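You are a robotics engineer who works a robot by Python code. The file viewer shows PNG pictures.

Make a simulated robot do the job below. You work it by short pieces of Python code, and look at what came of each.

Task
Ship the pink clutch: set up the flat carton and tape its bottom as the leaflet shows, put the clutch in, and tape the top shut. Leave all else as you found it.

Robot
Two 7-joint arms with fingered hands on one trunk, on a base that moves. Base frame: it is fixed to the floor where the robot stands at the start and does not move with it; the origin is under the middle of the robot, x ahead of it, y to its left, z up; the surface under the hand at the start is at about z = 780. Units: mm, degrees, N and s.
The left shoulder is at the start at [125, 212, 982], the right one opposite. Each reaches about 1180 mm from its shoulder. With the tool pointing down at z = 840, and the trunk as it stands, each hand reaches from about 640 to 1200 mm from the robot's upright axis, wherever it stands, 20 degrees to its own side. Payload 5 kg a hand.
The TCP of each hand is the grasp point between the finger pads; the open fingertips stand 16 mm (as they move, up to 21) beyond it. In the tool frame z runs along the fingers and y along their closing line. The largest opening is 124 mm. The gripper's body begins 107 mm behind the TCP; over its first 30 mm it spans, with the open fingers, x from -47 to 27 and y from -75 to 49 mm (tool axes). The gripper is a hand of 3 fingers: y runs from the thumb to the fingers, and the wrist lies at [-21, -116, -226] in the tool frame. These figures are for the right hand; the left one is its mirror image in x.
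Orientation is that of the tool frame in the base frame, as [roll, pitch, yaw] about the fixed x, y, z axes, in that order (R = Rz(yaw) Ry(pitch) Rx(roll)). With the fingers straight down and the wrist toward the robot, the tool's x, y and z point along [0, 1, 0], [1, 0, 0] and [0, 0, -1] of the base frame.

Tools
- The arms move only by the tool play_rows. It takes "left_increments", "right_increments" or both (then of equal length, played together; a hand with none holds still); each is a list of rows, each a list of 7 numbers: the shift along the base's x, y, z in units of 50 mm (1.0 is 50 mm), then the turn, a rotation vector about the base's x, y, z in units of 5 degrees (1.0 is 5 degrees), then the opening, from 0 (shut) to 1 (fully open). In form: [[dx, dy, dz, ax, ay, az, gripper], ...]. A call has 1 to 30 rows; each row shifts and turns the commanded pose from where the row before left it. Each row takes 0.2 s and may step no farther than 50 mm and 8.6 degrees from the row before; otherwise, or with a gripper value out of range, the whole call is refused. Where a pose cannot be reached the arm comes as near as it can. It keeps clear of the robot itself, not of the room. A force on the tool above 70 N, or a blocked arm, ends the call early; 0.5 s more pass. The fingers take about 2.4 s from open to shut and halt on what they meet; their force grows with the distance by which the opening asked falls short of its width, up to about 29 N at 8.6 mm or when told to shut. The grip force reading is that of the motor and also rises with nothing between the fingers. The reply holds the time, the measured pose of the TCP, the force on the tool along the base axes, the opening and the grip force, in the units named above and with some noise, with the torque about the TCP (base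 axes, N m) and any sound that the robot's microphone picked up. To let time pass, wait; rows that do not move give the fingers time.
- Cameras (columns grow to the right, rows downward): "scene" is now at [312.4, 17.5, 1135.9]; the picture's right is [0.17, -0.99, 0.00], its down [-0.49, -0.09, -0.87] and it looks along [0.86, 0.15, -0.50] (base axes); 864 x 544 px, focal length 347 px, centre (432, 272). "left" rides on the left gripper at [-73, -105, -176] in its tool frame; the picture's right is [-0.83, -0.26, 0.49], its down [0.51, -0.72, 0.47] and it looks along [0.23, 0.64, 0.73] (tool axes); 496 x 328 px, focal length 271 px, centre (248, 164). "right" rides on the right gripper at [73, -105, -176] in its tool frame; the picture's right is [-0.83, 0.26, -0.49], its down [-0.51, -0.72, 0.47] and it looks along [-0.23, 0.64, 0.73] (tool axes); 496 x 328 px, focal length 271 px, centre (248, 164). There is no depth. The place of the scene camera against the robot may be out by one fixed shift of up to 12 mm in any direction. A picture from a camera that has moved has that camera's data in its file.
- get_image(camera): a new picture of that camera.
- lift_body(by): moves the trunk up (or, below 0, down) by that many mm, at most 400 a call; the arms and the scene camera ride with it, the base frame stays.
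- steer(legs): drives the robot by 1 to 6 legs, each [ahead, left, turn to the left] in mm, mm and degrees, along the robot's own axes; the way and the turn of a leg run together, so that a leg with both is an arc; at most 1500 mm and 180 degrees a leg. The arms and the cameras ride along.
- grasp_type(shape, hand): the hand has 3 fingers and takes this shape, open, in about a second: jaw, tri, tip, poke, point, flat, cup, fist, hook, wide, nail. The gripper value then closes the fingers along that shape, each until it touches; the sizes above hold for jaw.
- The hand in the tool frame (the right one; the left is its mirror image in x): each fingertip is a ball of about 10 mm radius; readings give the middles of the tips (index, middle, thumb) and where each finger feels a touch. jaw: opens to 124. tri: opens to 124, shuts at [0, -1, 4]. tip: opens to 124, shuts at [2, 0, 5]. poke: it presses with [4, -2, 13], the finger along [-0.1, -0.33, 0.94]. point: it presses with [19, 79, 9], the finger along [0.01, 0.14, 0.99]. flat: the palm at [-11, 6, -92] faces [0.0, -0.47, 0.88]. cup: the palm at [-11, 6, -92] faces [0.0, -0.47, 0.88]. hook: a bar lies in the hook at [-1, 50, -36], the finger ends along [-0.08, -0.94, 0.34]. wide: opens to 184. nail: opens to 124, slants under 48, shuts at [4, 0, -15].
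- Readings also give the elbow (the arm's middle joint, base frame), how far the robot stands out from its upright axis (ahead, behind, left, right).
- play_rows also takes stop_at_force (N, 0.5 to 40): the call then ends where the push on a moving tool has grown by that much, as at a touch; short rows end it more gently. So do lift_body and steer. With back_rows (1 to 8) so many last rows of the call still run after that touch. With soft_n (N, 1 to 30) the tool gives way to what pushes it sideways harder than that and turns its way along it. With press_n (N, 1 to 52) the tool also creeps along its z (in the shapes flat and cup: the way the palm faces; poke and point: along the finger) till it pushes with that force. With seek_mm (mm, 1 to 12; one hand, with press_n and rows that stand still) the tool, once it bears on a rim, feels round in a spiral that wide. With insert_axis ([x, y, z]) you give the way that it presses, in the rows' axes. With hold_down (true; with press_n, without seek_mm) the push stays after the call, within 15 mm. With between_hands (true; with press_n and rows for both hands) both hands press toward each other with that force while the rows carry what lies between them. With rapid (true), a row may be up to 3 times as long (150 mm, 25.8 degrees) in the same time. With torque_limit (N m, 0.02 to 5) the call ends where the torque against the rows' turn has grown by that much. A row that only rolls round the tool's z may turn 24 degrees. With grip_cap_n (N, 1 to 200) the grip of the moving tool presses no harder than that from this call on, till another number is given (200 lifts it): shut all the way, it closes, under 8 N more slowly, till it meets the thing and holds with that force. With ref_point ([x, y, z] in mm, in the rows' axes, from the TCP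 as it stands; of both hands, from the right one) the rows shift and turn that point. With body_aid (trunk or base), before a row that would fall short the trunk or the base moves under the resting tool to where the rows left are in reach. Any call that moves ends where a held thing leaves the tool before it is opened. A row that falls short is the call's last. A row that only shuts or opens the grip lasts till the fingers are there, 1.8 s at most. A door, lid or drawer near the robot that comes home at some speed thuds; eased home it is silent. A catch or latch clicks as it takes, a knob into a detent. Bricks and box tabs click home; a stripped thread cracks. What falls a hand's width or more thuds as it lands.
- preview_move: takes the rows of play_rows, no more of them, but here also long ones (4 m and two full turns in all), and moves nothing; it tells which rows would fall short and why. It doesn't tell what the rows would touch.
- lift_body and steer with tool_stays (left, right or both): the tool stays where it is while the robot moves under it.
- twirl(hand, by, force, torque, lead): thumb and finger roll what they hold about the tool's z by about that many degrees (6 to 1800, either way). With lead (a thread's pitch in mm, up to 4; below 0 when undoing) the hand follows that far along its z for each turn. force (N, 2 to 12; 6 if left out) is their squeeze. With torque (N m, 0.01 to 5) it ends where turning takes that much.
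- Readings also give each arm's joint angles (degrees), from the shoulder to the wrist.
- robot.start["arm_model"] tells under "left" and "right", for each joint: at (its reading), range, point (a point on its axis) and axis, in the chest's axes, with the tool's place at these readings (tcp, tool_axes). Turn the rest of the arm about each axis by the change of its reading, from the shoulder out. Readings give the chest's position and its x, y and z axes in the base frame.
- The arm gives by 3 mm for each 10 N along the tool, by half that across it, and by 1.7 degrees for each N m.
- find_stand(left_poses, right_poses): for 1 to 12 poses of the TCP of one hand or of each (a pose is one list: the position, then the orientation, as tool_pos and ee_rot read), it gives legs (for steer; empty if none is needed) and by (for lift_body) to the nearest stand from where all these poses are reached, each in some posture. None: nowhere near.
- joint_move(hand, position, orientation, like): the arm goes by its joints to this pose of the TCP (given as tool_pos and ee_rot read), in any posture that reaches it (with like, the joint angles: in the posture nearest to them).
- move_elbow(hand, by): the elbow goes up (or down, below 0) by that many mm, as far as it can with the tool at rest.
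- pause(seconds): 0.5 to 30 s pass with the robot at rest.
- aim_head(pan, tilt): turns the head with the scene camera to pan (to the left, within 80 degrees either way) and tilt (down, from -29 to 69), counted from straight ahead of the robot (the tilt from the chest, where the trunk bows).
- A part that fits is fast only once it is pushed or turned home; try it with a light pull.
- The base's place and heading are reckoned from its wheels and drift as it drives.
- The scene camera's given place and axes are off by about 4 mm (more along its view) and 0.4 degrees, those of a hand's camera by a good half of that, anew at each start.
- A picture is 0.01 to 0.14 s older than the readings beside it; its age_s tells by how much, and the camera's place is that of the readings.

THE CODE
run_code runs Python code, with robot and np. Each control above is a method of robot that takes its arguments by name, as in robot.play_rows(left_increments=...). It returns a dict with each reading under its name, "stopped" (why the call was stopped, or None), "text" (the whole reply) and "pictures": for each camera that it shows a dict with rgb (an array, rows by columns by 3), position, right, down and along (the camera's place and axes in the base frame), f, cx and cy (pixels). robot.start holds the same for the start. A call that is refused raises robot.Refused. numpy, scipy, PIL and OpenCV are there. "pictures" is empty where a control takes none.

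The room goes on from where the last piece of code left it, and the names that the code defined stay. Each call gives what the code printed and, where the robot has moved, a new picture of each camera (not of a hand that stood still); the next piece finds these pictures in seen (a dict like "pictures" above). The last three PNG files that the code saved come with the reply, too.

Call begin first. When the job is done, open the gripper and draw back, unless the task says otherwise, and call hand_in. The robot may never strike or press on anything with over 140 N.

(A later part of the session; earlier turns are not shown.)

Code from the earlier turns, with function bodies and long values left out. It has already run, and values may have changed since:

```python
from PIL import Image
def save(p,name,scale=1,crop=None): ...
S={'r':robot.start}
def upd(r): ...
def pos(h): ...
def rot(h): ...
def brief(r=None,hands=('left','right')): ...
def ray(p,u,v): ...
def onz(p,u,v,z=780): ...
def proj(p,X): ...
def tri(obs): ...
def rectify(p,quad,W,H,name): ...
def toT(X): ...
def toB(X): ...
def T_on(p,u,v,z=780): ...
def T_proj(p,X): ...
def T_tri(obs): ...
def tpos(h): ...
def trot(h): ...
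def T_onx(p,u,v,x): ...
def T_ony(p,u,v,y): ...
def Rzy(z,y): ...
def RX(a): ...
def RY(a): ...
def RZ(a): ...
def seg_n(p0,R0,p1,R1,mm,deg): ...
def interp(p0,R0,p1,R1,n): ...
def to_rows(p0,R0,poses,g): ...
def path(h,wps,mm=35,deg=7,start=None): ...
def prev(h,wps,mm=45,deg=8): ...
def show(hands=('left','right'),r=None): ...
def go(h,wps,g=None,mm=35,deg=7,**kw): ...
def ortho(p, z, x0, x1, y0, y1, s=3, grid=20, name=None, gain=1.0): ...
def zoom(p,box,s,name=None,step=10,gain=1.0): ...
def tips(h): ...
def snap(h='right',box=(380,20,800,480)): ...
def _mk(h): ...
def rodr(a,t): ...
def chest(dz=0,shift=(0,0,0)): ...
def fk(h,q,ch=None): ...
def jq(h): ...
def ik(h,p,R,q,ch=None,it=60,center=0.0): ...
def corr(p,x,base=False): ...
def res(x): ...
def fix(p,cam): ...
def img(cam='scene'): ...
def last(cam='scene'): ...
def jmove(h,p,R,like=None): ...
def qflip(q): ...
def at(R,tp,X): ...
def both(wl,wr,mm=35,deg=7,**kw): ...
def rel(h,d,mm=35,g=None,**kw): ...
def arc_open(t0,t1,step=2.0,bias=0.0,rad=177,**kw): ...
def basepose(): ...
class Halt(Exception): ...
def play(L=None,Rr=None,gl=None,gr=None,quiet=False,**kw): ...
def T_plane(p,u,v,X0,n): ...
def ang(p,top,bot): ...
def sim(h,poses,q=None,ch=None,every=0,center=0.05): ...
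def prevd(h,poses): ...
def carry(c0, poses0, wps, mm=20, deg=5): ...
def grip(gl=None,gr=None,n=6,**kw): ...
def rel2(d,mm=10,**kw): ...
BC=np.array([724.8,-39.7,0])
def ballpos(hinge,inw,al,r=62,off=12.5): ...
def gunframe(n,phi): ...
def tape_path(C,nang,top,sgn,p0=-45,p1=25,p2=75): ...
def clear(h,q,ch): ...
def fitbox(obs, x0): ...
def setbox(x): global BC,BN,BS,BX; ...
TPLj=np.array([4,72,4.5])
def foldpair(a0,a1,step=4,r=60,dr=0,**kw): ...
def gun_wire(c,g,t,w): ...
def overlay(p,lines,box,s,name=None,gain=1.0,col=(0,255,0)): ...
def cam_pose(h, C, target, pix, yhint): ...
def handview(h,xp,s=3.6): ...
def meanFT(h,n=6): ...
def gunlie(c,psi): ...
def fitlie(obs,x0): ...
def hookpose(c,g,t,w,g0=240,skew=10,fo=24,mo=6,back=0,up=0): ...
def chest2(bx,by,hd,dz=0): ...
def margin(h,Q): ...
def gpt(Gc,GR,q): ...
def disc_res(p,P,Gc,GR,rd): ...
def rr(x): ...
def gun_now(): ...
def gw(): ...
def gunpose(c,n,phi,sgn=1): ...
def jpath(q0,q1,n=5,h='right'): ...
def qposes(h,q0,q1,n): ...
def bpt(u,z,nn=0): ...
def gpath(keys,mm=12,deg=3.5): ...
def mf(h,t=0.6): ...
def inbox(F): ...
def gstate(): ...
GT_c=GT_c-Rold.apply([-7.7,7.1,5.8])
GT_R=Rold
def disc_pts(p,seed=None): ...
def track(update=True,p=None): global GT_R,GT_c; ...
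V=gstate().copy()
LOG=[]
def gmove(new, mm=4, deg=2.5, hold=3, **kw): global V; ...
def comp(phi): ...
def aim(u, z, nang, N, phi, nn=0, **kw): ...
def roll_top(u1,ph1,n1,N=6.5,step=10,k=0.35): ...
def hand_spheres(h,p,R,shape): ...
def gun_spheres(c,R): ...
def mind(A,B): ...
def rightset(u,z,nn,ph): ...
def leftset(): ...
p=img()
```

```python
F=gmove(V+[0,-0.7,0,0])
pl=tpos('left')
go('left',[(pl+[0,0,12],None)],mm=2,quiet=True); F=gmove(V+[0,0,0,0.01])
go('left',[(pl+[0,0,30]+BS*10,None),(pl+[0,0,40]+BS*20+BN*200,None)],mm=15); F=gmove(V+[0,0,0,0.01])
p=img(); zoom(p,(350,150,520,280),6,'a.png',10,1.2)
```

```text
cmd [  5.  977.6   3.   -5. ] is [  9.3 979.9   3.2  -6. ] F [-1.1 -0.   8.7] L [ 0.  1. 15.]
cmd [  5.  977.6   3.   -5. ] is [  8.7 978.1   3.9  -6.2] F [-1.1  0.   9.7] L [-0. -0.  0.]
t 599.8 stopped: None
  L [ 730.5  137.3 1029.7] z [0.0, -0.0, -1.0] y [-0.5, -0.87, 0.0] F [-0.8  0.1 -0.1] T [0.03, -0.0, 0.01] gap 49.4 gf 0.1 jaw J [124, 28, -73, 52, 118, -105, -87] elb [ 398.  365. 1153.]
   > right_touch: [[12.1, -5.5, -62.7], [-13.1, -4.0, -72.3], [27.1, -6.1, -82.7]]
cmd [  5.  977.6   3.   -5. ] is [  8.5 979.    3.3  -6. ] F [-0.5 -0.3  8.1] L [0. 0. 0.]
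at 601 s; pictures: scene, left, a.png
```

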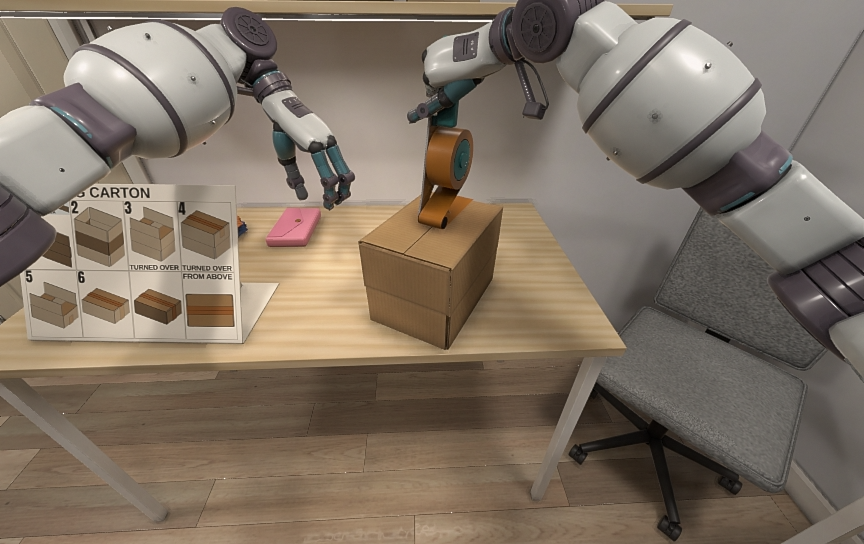

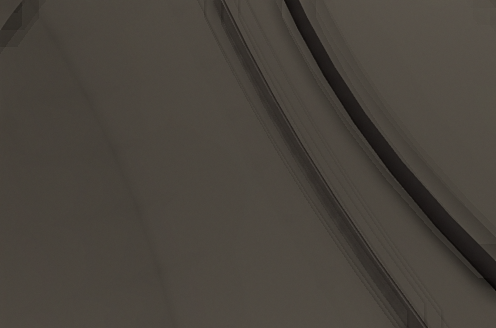

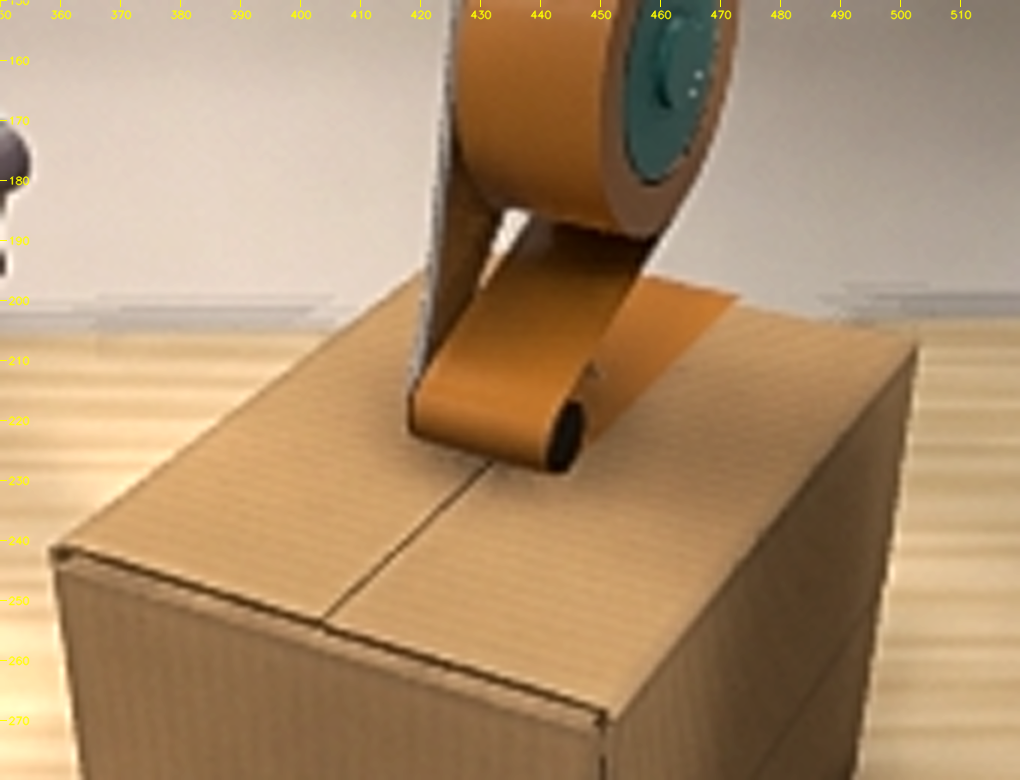

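```python
print([round(mind(rightset(u,z,2,ph),leftset())) for u,z,ph in ((60,979,10),(110,979,25),(130,979,45),(146,950,60),(146,910,60))])
roll_top(110,28,1.5)
p=img(); zoom(p,(350,150,520,280),6,'a.png',10,1.2)
```

```text
[83, 73, 81, 101, 110]
cmd [ 15.5 978.2   2.9  -1.7] is [ 17.8 978.5   1.5  -2.6] F [-0.4  0.2  9.3] L [ 0.  0. -1.] heard: rip
cmd [ 26.  979.1   2.7   1.6] is [ 27.2 979.    4.    0.9] F [-0.2 -0.3  6.3] L [-1.  0.  0.]
cmd [ 36.5 979.1   2.5   4.9] is [ 38.8 980.5   2.1   4. ] F [-0.4  0.2  8. ] L [ 1. -0.  1.] heard: rip
cmd [ 47.  979.6   2.4   8.2] is [ 47.5 978.7   2.7   7.6] F [-0.1  0.2  9.6] L [ 0.  0. -0.]
cmd [ 57.5 980.7   2.2  11.5] is [ 58.1 979.5   1.   10.9] F [-0.4  0.2  9. ] L [-1. -0. -1.]
cmd [ 68.  981.6   2.1  14.8] is [ 68.2 980.5   3.3  14.6] F [ 0.2 -0.2  4.6] L [-1.  0. -0.] heard: rip
cmd [ 78.5 980.9   1.9  18.1] is [ 79.1 980.    1.3  17.9] F [-0.2  0.2  7.2] L [ 1. -1.  0.]
cmd [ 89.  981.2   1.8  21.4] is [ 87.4 979.3   1.6  21.1] F [-0.5 -0.2  6.9] L [-0. -0.  0.] heard: rip
cmd [ 99.5 981.3   1.6  24.7] is [ 98.8 979.1   2.9  24.5] F [-0.4  0.   7.3] L [ 0. -0.  0.]
cmd [110.  981.6   1.5  28. ] is [105.6 980.7   3.4  28.2] F [-0.4  0.1  5.3] L [ 0.  0. -0.] heard: rip
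at 616 s; pictures: scene, right, a.png
```

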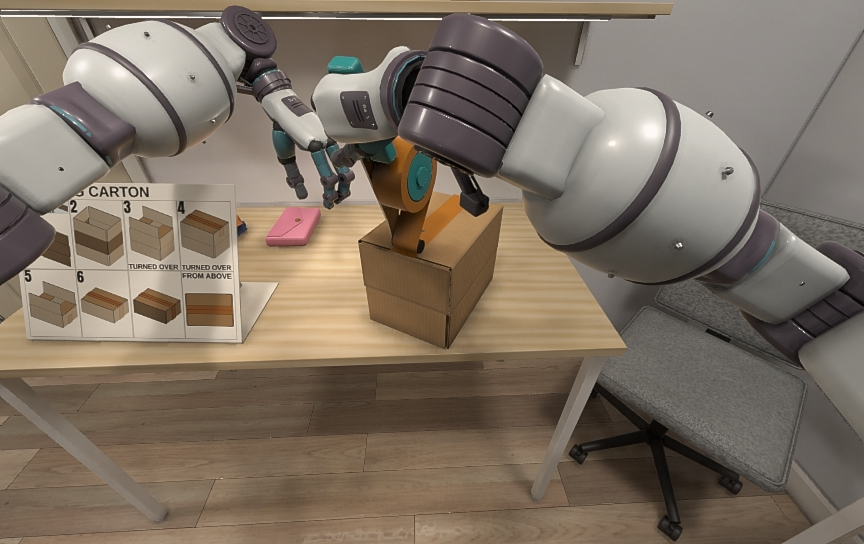

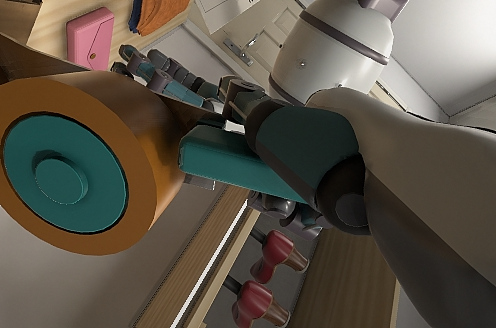

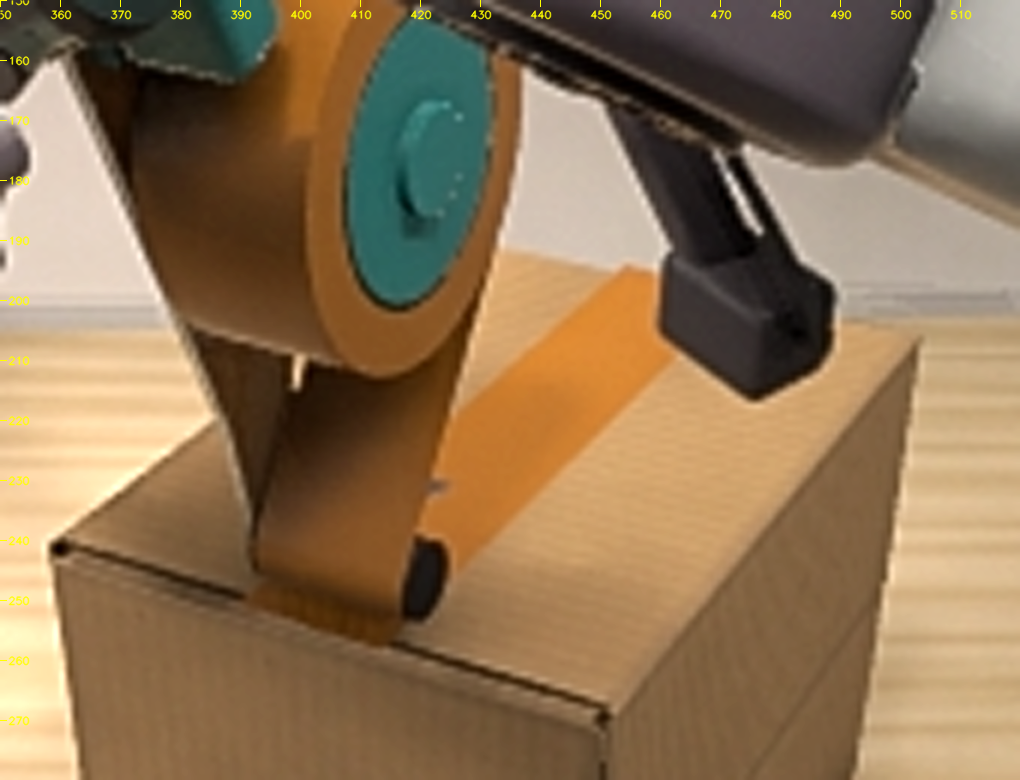

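```python
RH2=RZ(10)*RY(-6)*Rzy([0,0,-1],[0,-1,0])
tg=at(RH2,TPLj,bpt(-5,990,57))
for u,z,ph in ((110,981,28),(130,979,45),(146,950,60),(146,910,60),(150,905,30)):
    print(round(mind(rightset(u,z,2,ph),hand_spheres('left',*tg,'open'))),end=' ')
go('left',[at(RH2,TPLj,bpt(-5,1030,110)),at(RH2,TPLj,bpt(-5,1000,57))],g=1,mm=15,deg=4)
rel('left',[0,0,-18],mm=2,stop_at_force=5,quiet=True)
play(L=[(tpos('left'),trot('left'))]*6,press_n=11,hold_down=True)
F=gmove(V+[0,0,0,0.01])
```

```text
24 56 81 108 47 t 619.4 stopped: None
  L [ 735.7   30.6 1001.6] z [0.1, 0.02, -0.99] y [0.17, -0.99, -0.0] F [1.2 0.1 0. ] T [0.01, 0.03, 0.01] gap 123.7 gf 0.1 jaw J [122, 34, -76, 78, 105, -70, -41] elb [ 372.  411. 1140.]
   > right_touch: [[12.8, -6.9, -63.7], [-11.9, -3.9, -73.6], [26.7, -7.4, -83.6]]
t 623.0 stopped: None
  L [733.8  30.  985. ] z [0.11, -0.01, -0.99] y [0.17, -0.99, 0.03] F [-2.5  2.3 10.4] T [-0.74, -0.22, -0.04] gap 124.2 gf 0.1 jaw J [120, 35, -77, 79, 105, -67, -42] elb [ 367.  420. 1130.]
   > left_mean force: [-0.17, 1.91, 9.21]
   > left_still pressing with: 11
   > left_touch: [-, [9.7, 75.1, 15.9], -]
   > right_mean force: [-0.05, -0.58, -0.51]
   > right_touch: [[12.2, -6.7, -63.5], [-12.3, -3.7, -73.8], [26.9, -7.0, -83.9]]
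cmd [110.  981.6   1.5  28. ] is [107.1 979.7   1.4  28.1] F [-0.2 -0.3  4.2] L [1. 1. 9.]
at 624 s; pictures: scene, left
```

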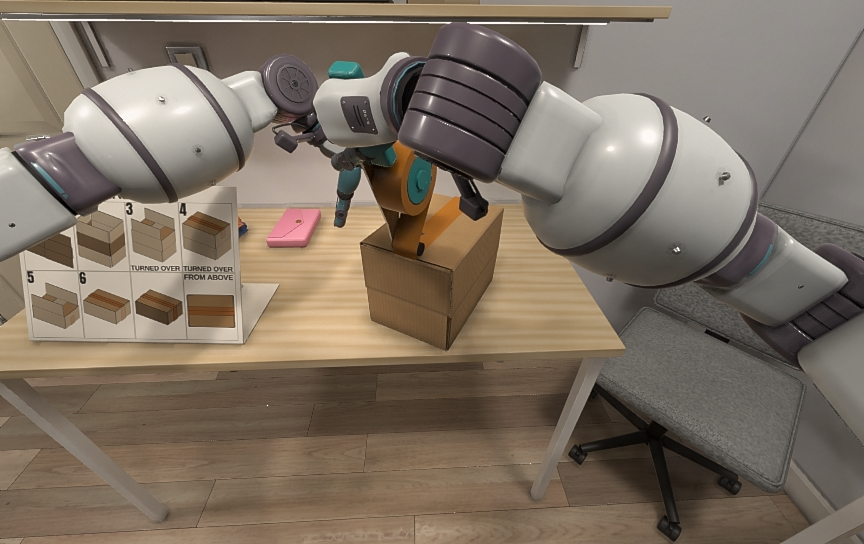

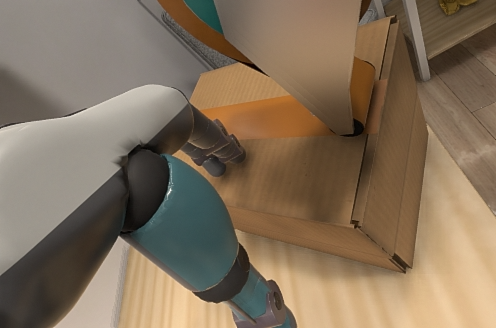

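```python
def true_uz():
    F=LOG[-1][2];return V[:2]+comp(V[3])@np.array([F[0],F[2]])
print(true_uz())
zt=981.6
for u,ph in ((108,36),(112,44),(116,52),(120,58)):
    F=aim(u,zt,0,4.5,ph,1.5,mm=3,deg=2); zt+=0.5*(true_uz()[1]-zt)*1; print('   true',true_uz())
pL=img('left'); zoom(pL,(260,20,460,220),4.5,'a.png',20,1.3)
```

```text
[105.5 984.6]
cmd [113.5 977.2   1.5  36. ] is [111.7 978.3   2.7  36.2] F [0.3 0.5 9. ] L [ 2.  1. 12.]
   true [103.2 985.7]
cmd [118.3 977.6   1.5  44. ] is [114.2 977.8   0.4  44.8] F [-0.4 -0.1  7. ] L [ 1.  1. 11.]
   true [107.8 987.5]
cmd [122.5 977.7   1.5  52. ] is [120.4 977.    2.4  52.6] F [-0.3  0.1  6. ] L [ 1. -0. 10.]
   true [113.3 988.6]
cmd [126.4 977.8   1.5  58. ] is [129.4 974.5   2.3  57.6] F [ 2.8 -0.2  5.5] L [ 1. -1.  9.]
   true [122.6 985.3]
at 630 s; pictures: scene, right, a.png
```

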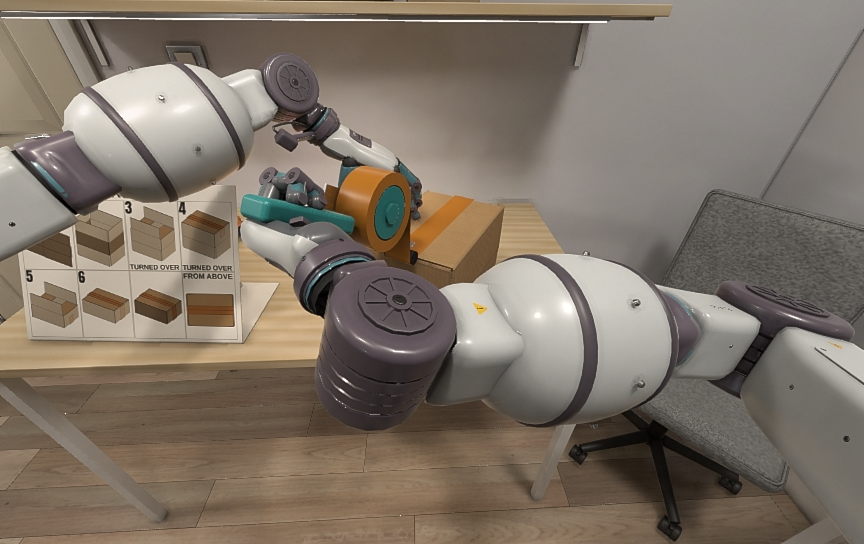

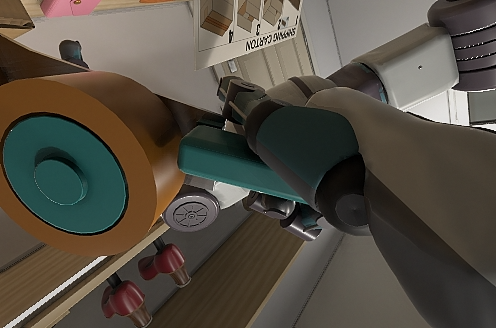

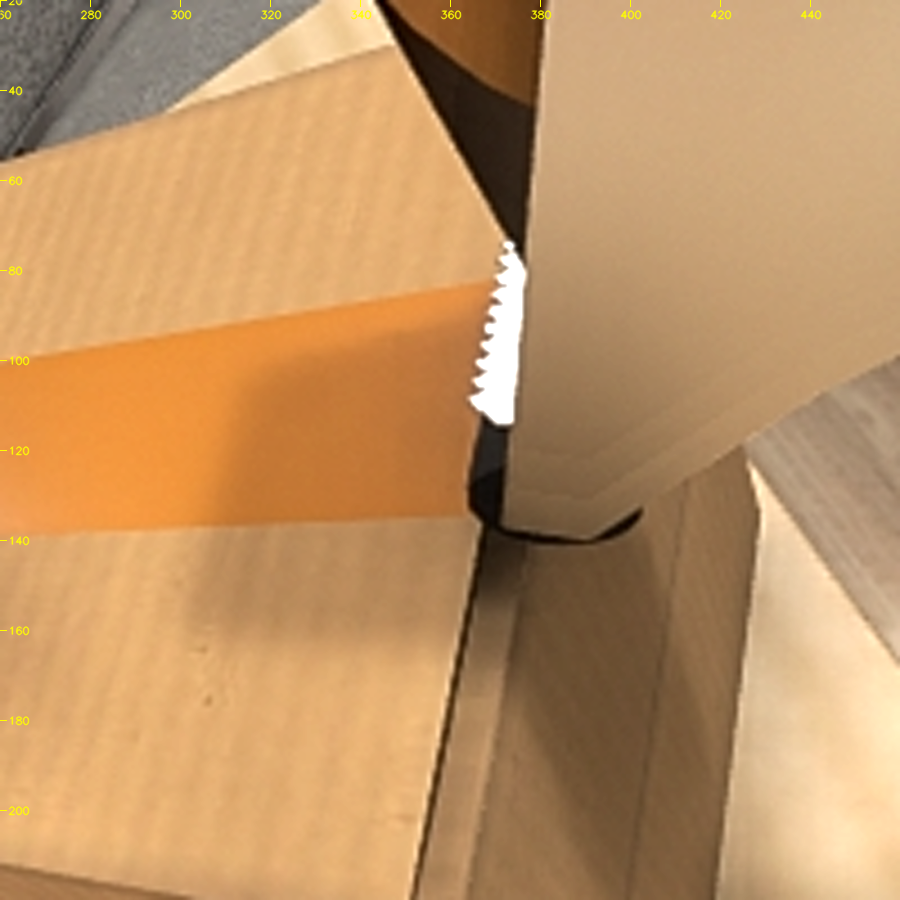

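```python
ps=gpath([V,(138,965,1.5,76),(138,905,1.5,84)],mm=15,deg=5);Q,w=sim('right',ps,every=4);prevd('right',ps)
def follow(step,N,dphi,phimax,k=0.35,last=[27.]):
    F=LOG[-1][2];Fm=np.hypot(F[0],F[2])
    na=np.degrees(np.arctan2(F[0],F[2]))+np.degrees(0.4/max(Fm,2)) if Fm>1.8 else last[0]+12
    na=np.clip(na,last[0]-5,90);last[0]=na;a=np.radians(min(90,na+step/12*57/2))
    nv=np.array([np.sin(a),np.cos(a)]);tv=np.array([np.cos(a),-np.sin(a)])
    d=tv*step+nv*np.clip(k*(Fm-N),-1.5,1.5)
    gmove([V[0]+d[0],V[1]+d[1],V[2],min(phimax,V[3]+dphi)],mm=2,deg=1.5);return na
for i in range(9):
    na=follow(2.5,5,2,78)
    if na>=84: break
pL=img('left'); zoom(pL,(260,20,460,220),4.5,'a.png',20,1.3)
```

```text
0 [102.  26. -78. 138. -21. -73. -51.] err 0 0 elb [ 374. -429.  983.] wr [ 269.  -12. 1093.]
4 [ 93.  25. -88. 136. -45. -67. -58.] err 0 0 elb [ 342. -424.  913.] wr [244.   2. 984.]
7 [ 85.  26. -91. 131. -59. -62. -57.] err 0 0 elb [ 306. -433.  866.] wr [242.   3. 906.]
right ['every row is in reach']
cmd [128.6 976.7   1.5  60. ] is [130.6 974.5   1.7  59.7] F [2.4 0.5 5.8] L [ 2. -0. 12.]
cmd [131.  975.7   1.5  62. ] is [132.7 969.7   4.2  60.9] F [ 1.3 -0.   0.4] L [ 2.  0. 11.]
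cmd [131.9 973.1   1.5  64. ] is [130.9 969.2   3.9  63.4] F [1.2 0.2 0.3] L [ 2.  0. 10.]
cmd [132.2 970.3   1.5  66. ] is [131.8 965.8   3.2  65.6] F [ 1.7  0.2 -0.3] L [ 2.  1. 12.]
cmd [132.  967.5   1.5  68. ] is [132.7 964.3   4.8  67.7] F [ 1.1 -0.1  0.1] L [ 2.  1. 11.]
cmd [131.1 964.8   1.5  70. ] is [132.7 960.8   3.7  69.3] F [2.  0.1 0.3] L [ 3. -0. 10.]
cmd [130.1 962.3   1.5  72. ] is [130.9 958.1   1.9  71.3] F [ 3.1 -0.   0.1] L [ 1. -0. 11.]
at 638 s; pictures: scene, right, a.png
```

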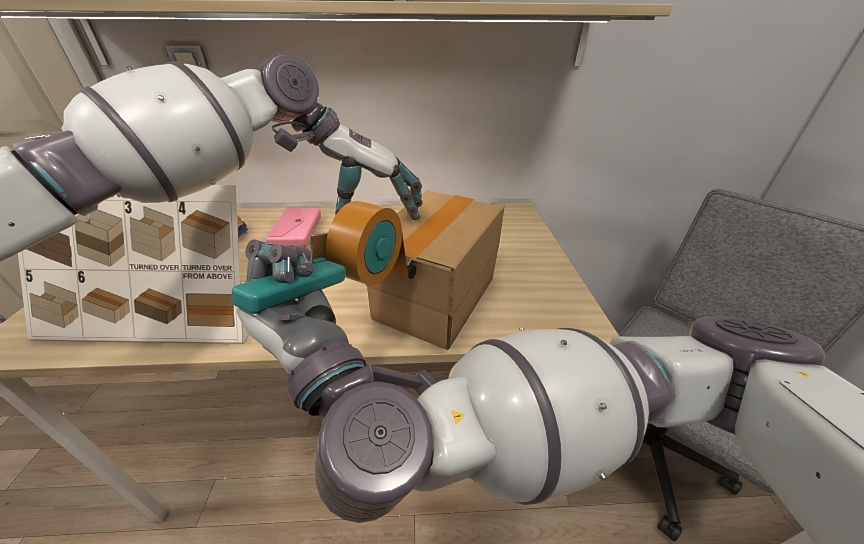

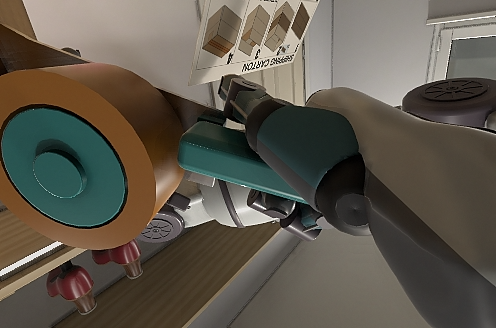

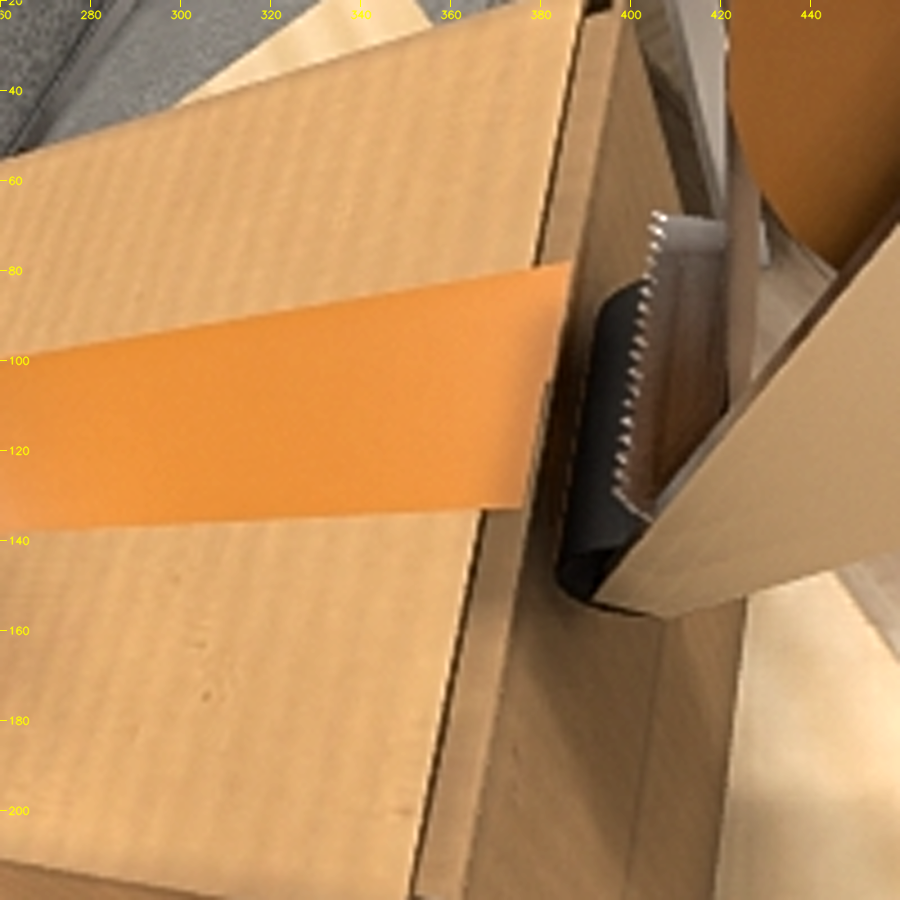

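```python
def roll_wall(z1,ph1,N=4.8,step=5,k=0.35,sg=1):
    z0,ph0=V[1],V[3];m=max(1,int(round(abs(z1-z0)/step)));F=LOG[-1][2]
    for f in np.linspace(0,1,m+1)[1:]:
        F=gmove([V[0]+sg*np.clip(k*(sg*F[0]-N),-1.5,1.5),z0+(z1-z0)*f,V[2],ph0+(ph1-ph0)*f],mm=2.5,deg=1.5)
        if abs(F[2])>5 or abs(F[0])>10: print('odd force');break
F=gmove(V+[-1,1,0,4],deg=1.5)
roll_wall(945,82,step=4); roll_wall(915,82)
pL=img('left'); p=img()
Image.fromarray(np.hstack([zoom(pL,(320,50,480,230),4.5,None,20,1.3),zoom(p,(340,200,476,353),5.3,None,20,1.3)[:810]])).save('a.png')
```

```text
cmd [129.1 963.3   1.5  76. ] is [130.3 957.5   3.4  75. ] F [ 4.  -0.2  0.3] L [ 1. -1. 11.] heard: rip
cmd [128.8 959.7   1.5  77.2] is [131.2 953.8   2.5  76.3] F [ 3.8 -0.3  0.5] L [-2. -0. 12.]
cmd [128.4 956.    1.5  78.4] is [130.3 949.1   1.   77.3] F [ 4.1 -0.2  0.4] L [-2.  0. 10.]
cmd [128.2 952.3   1.5  79.6] is [129.8 946.6   1.7  78.5] F [ 4.9 -0.2  0.1] L [-3.  0. 11.]
cmd [128.2 948.7   1.5  80.8] is [128.9 941.5   2.5  79.9] F [ 4.5 -0.2  0.3] L [-3. -0. 11.]
cmd [128.1 945.    1.5  82. ] is [128.1 937.9   2.7  81. ] F [4.3 0.3 0.2] L [-3. -1. 11.] heard: rip
cmd [128.  940.    1.5  82. ] is [128.3 932.6   1.6  80.9] F [5.5 0.2 0.5] L [-3. -0. 11.]
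cmd [128.2 935.    1.5  82. ] is [129.1 928.2   2.7  81. ] F [4.4 0.2 0.3] L [-4.  0. 12.]
cmd [128.1 930.    1.5  82. ] is [128.3 923.8   1.8  81. ] F [ 5.3 -0.1  0.6] L [-3. -0. 11.]
cmd [128.2 925.    1.5  82. ] is [128.9 918.7   1.9  81.1] F [ 4.  -0.1  0. ] L [-3. -0. 11.]
cmd [127.9 920.    1.5  82. ] is [129.3 913.6   3.   80.8] F [ 5.4 -0.   0.4] L [-4. -1. 11.]
cmd [128.1 915.    1.5  82. ] is [129.4 907.    2.2  80.9] F [4.4 0.3 0.3] L [-3. -1. 11.]
at 654 s; pictures: scene, right, a.png
```

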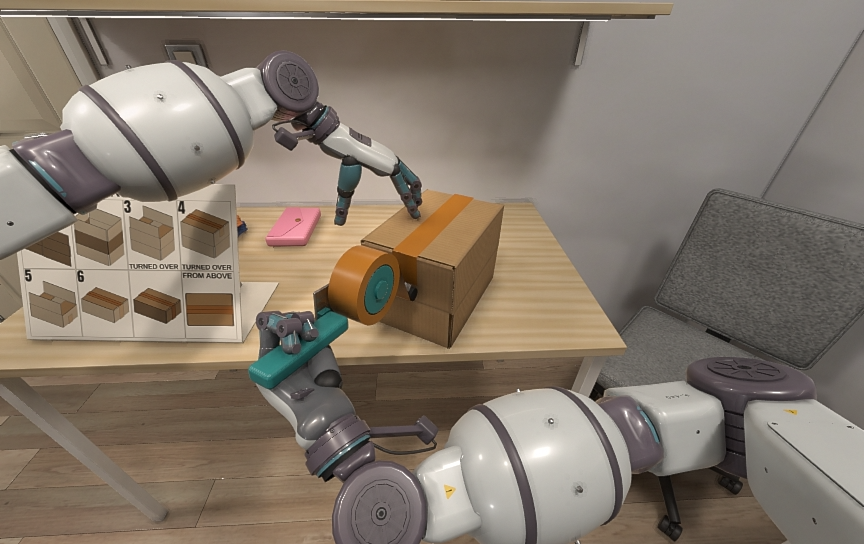

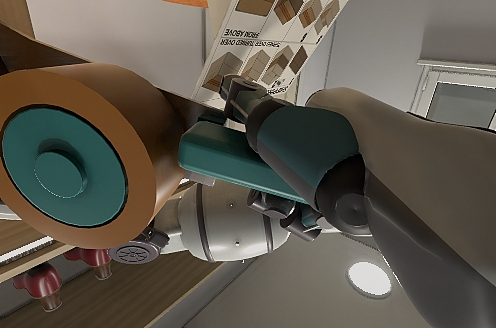

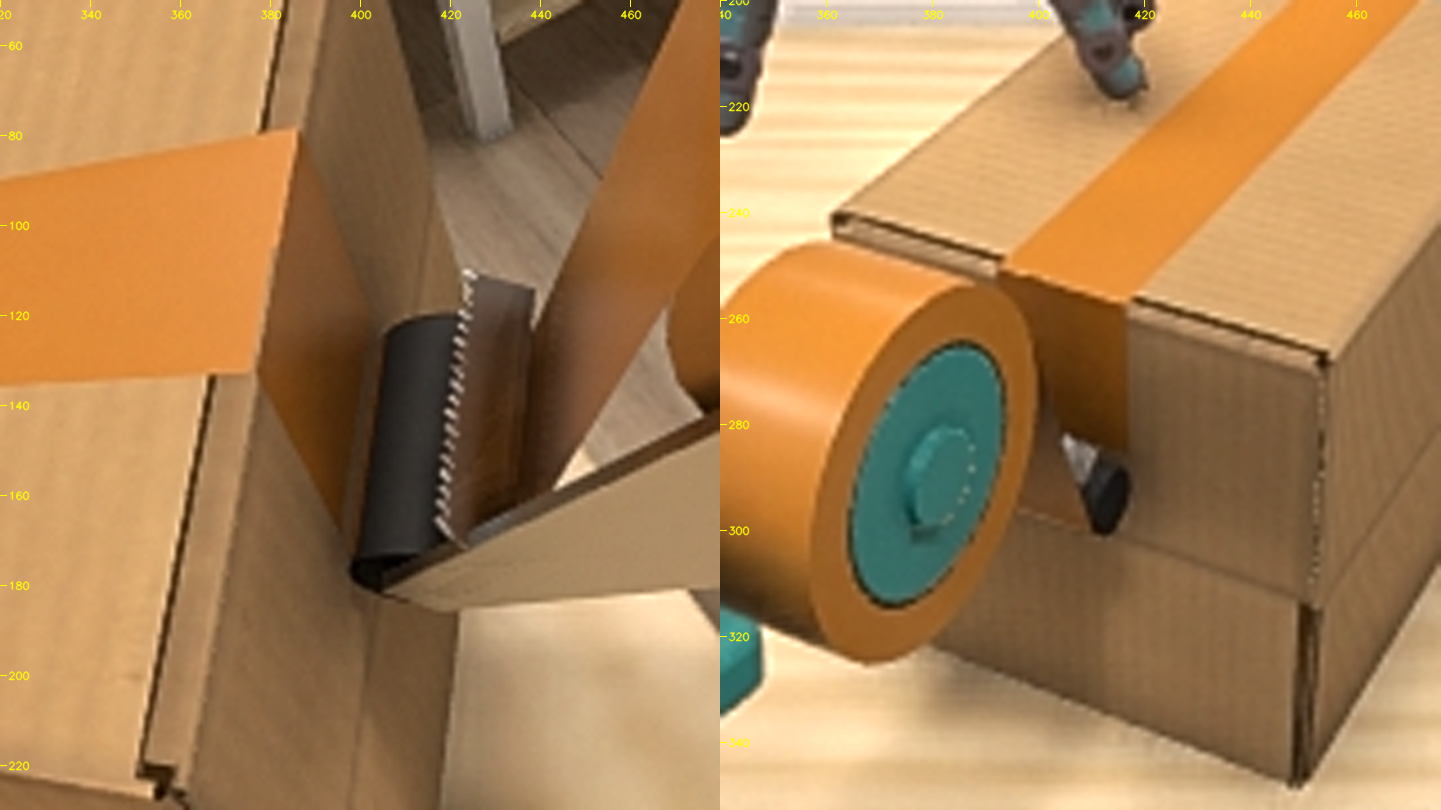

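```python
def uzn(X): return np.array([(X-BC)@BS,X[2],(X-BC)@BN])
pl=lambda p,u,v,nn: uzn(T_plane(p,u,v,bpt(0,0,nn),BN))
print('roller end (scene)',pl(p,412.7,293,-22),'blade',pl(p,404.8,282,-23))
print('blade far/near (left)',pl(pL,424,110,-23),pl(pL,417.5,166.5,27))
print('roller rim left',pl(pL,398,177,26),'tape corner',pl(pL,377,132.5,26),pl(pL,386,78.5,-22),'tape low',pl(pL,396,167,26))
print('tri blade',T_tri([(p,404.8,282),(pL,424,110)]),'tri corner',T_tri([(p,416.8,257.2),(pL,386,78.5)]))
print(uzn(T_tri([(p,404.8,282),(pL,424,110)])[0]),uzn(T_tri([(p,416.8,257.2),(pL,386,78.5)])[0]))
track(False);print(gstate())
```

```text
roller end (scene) [139.6 903.4 -22. ] blade [164.7 945.5 -23. ]
blade far/near (left) [145.  927.7 -23. ] [144.7 922.9  27. ]
roller rim left [126.  897.4  26. ] tape corner [127.3 974.8  26. ] [126.3 974.3 -22. ] tape low [128.4 918.5  26. ]
tri blade (array([583.5, -26. , 934.4]), array([1.8, 4.1])) tri corner (array([599.4, -45.1, 971.5]), array([0.2, 0.4]))
[148.9 934.4 -15.7] [125.6 971.5 -24.3]
track: roller moved (g,t,n) [ 2.5 -8.1  0.4] rot [0.2 0.1 1.9] rms 0.17
[129.4 907.    2.2  80.9]
at 654 s; pictures: none, as the robot has not moved
```

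```python
def tilt(ph1,N=2.5,step=5,dz=0,k=0.5):
    ph0,z0=V[3],V[1];m=max(1,int(round(abs(ph1-ph0)/step)));F=LOG[-1][2]
    for f in np.linspace(0,1,m+1)[1:]:
        F=gmove([V[0]+np.clip(k*(F[0]-N),-1.5,1.5),z0+dz*f,V[2],ph0+(ph1-ph0)*f],mm=2.5,deg=1.5)
        t=S['r']['text']
        if abs(F[2])>5 or abs(F[0])>8 or ('heard' in t and 'heard: rip\n' not in t+'\n'): print('look');break
tilt(45,dz=-3)
pL=img('left'); zoom(pL,(320,50,480,230),4.5,'a.png',20,1.3)
```

```text
cmd [129.1 914.6   1.5  76.7] is [127.3 909.5   3.1  76.4] F [ 1.8 -0.1 -0.1] L [-3.  1. 11.]
cmd [128.8 914.1   1.5  71.4] is [128.9 909.1   2.7  71. ] F [ 2.4 -0.1  0.1] L [-3.  0. 11.]
cmd [128.7 913.7   1.5  66.1] is [128.7 909.9   2.7  65.7] F [2.4 0.1 0.3] L [-3. -0. 11.]
cmd [128.7 913.3   1.5  60.9] is [127.3 909.9   2.9  60.8] F [1.7 0.  0.1] L [-3.  0. 11.]
cmd [128.2 912.9   1.5  55.6] is [128.2 910.2   3.4  55.3] F [ 2.5 -0.4  0.1] L [-2.  1. 12.]
cmd [128.3 912.4   1.5  50.3] is [128.2 909.1   3.   50.2] F [ 2.1 -0.2  0.5] L [-3.  0. 12.]
cmd [128.1 912.    1.5  45. ] is [126.8 909.    1.6  45. ] F [ 2.   0.  -0.1] L [-2. -1. 12.]
at 665 s; pictures: scene, right, a.png
```

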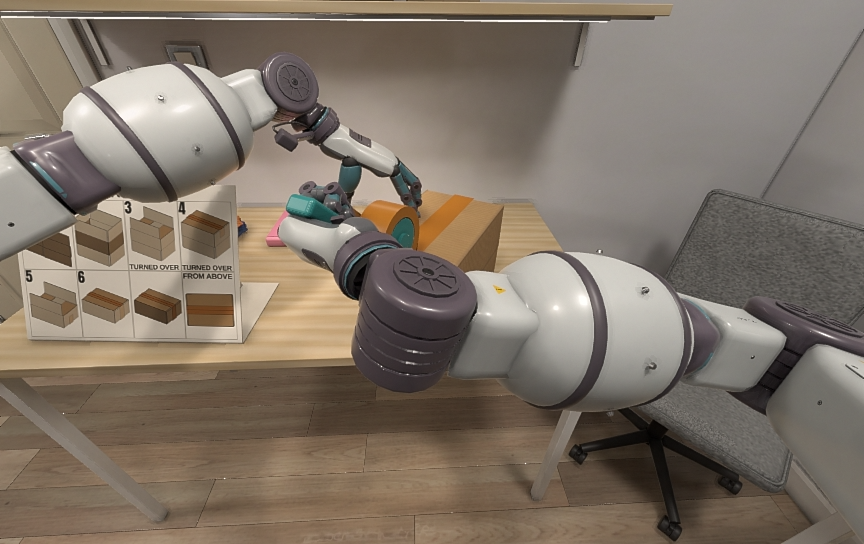

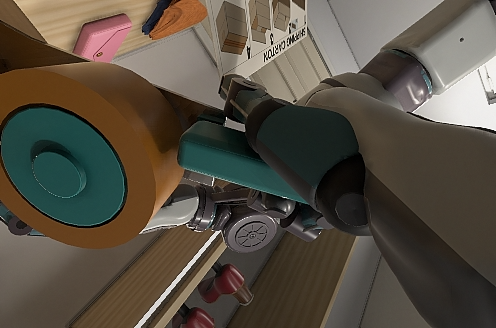

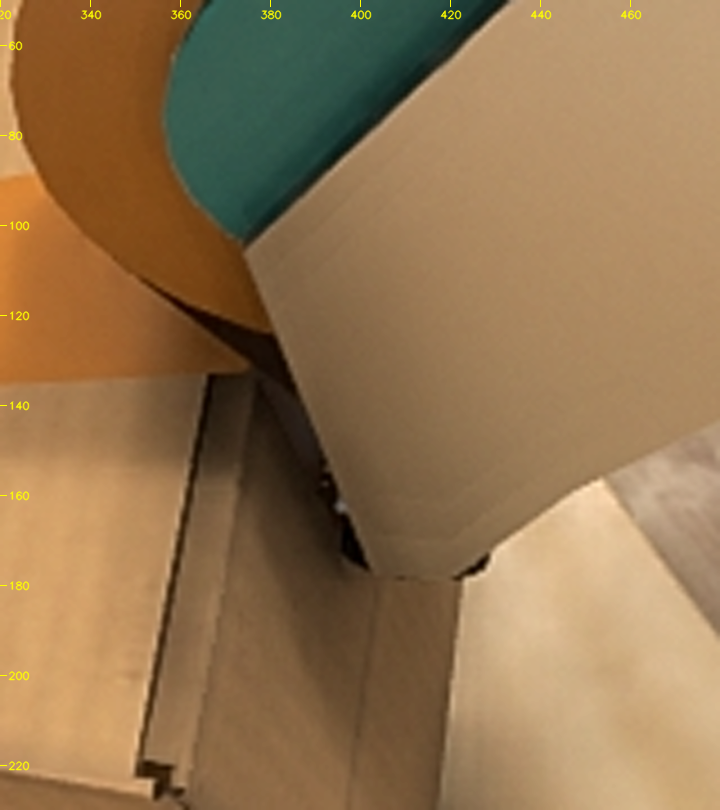

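```python
tilt(31,N=2.5,step=2,dz=0)
pL=img('left'); zoom(pL,(320,50,480,230),4.5,'a.png',20,1.6)
```

```text
cmd [127.8 912.    1.5  43. ] is [127.6 908.9   2.9  43. ] F [1.8 0.1 0.1] L [-2.  0. 11.]
cmd [127.4 912.    1.5  41. ] is [127.9 908.4   3.7  40.9] F [ 3.8 -0.1  0.9] L [-2.  0. 11.] heard: snap
look
at 667 s; pictures: scene, right, a.png
```

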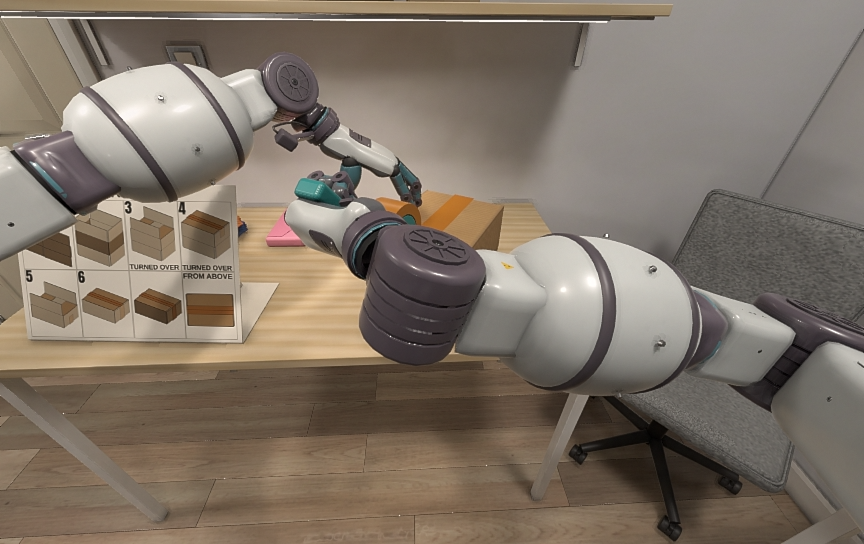

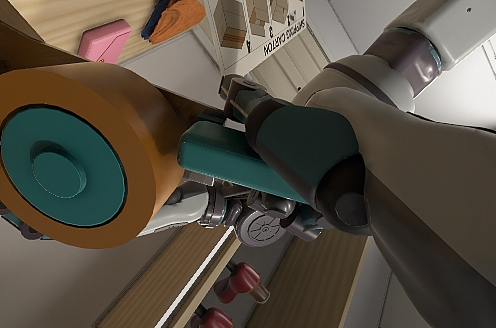

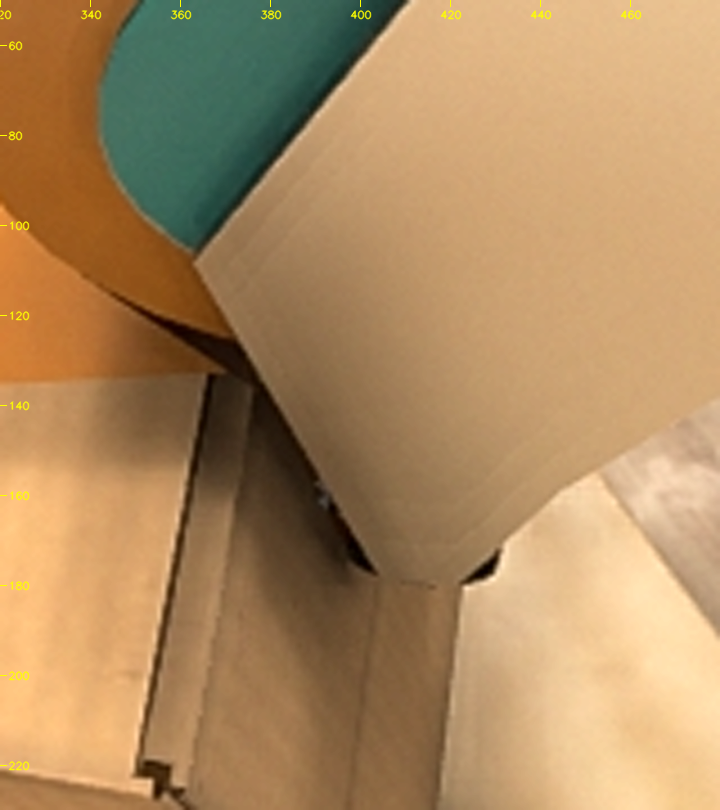

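```python
F=gmove(V+[8,0,0,0]); F=gmove(V+[17,0,0,30],mm=3,deg=3)
pL=img('left'); p=img()
Image.fromarray(np.hstack([zoom(pL,(320,50,490,230),4.5,None,20,1.3),zoom(p,(340,200,476,353),5.3,None,20,1.3)[:810]])).save('a.png')
```

```text
cmd [135.4 912.    1.5  41. ] is [132.1 907.4   3.4  41.3] F [-0.1  0.1  0.1] L [-1. -0. 11.]
cmd [152.4 912.    1.5  71. ] is [150.5 906.9   4.   71. ] F [ 0.2 -0.3 -0. ] L [-1.  0. 10.]
at 671 s; pictures: scene, right, a.png
```

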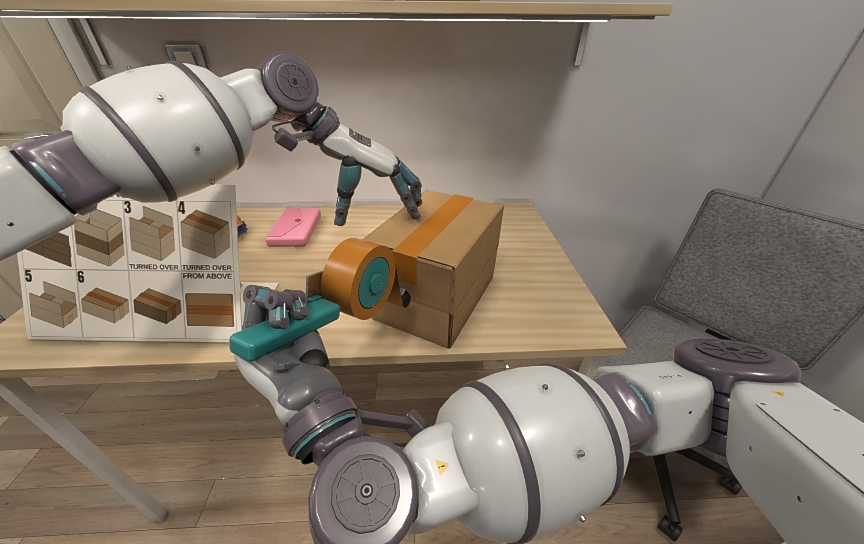

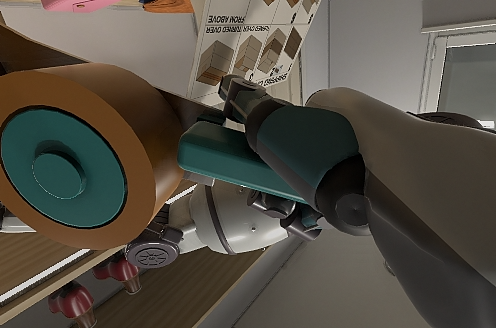

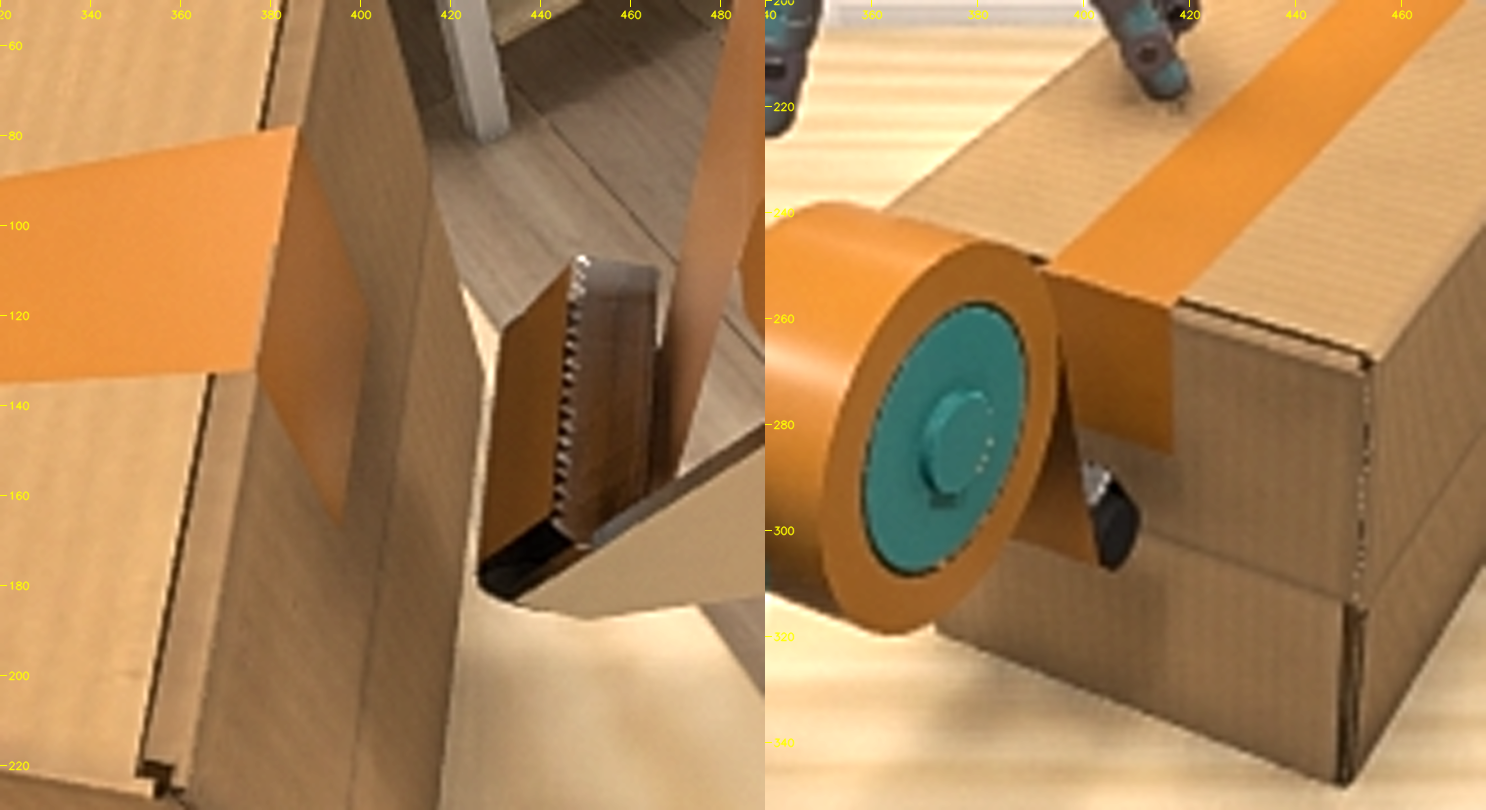

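```python
pl=tpos('left')
go('left',[(pl+[0,0,15],None)],mm=3,quiet=True); go('left',[(pl+[0,0,50]+BN*40,None),([600,250,1110],None)],mm=25,quiet=True)
st=gstate()
ps=gpath([st,(165,1015,0,50),(60,1020,-60,20),(10,1000,-205,10),(10,900,-215,5)],mm=18,deg=4)
Q,w=sim('right',ps,every=6);print(min(clear('right',q,chest()) for q in Q))
play(Rr=ps); track()
```

```text
0 [ 96.  24. -87. 137. -37. -73. -52.] err 0 0 elb [ 359. -414.  934.] wr [ 242.    7. 1011.]
6 [104.  20. -64. 139.  -2. -80. -53.] err 0 0 elb [ 395. -388. 1000.] wr [ 266.  -12. 1195.]
12 [104.  33. -46. 128.  29. -68. -49.] err 0 0 elb [ 356. -493. 1028.] wr [ 389. -135. 1287.]
18 [102.  45. -39. 121.  49. -60. -52.] err 0 0 elb [ 295. -575. 1038.] wr [ 442. -258. 1310.]
24 [ 97.  56. -35. 119.  63. -52. -58.] err 0 0 elb [ 221. -638. 1039.] wr [ 455. -360. 1293.]
29 [ 88.  59. -36. 118.  63. -45. -58.] err 0 0 elb [ 187. -652. 1012.] wr [ 470. -379. 1215.]
(np.float64(187.0157655692123), 'table')
t 682.9 stopped: None
  R [ 682.3 -282.7 1129.5] z [0.94, -0.09, -0.32] y [0.1, 1.0, 0.01] F [-0.6  0.2 -4.2] T [0.04, -0.17, 0.01] gap 1.0 gf 29.7 hook J [91, 62, -40, 119, 62, -43, -56] elb [ 179. -662. 1030.]
   > right_touch: [[11.9, -6.8, -64.1], [-12.9, -5.9, -73.5], [27.5, -6.0, -83.4]]
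track: roller moved (g,t,n) [-0.7 -2.3 -0.6] rot [ 0.9 -0.2  0.5] rms 0.19
at 683 s; pictures: scene, right, left
```

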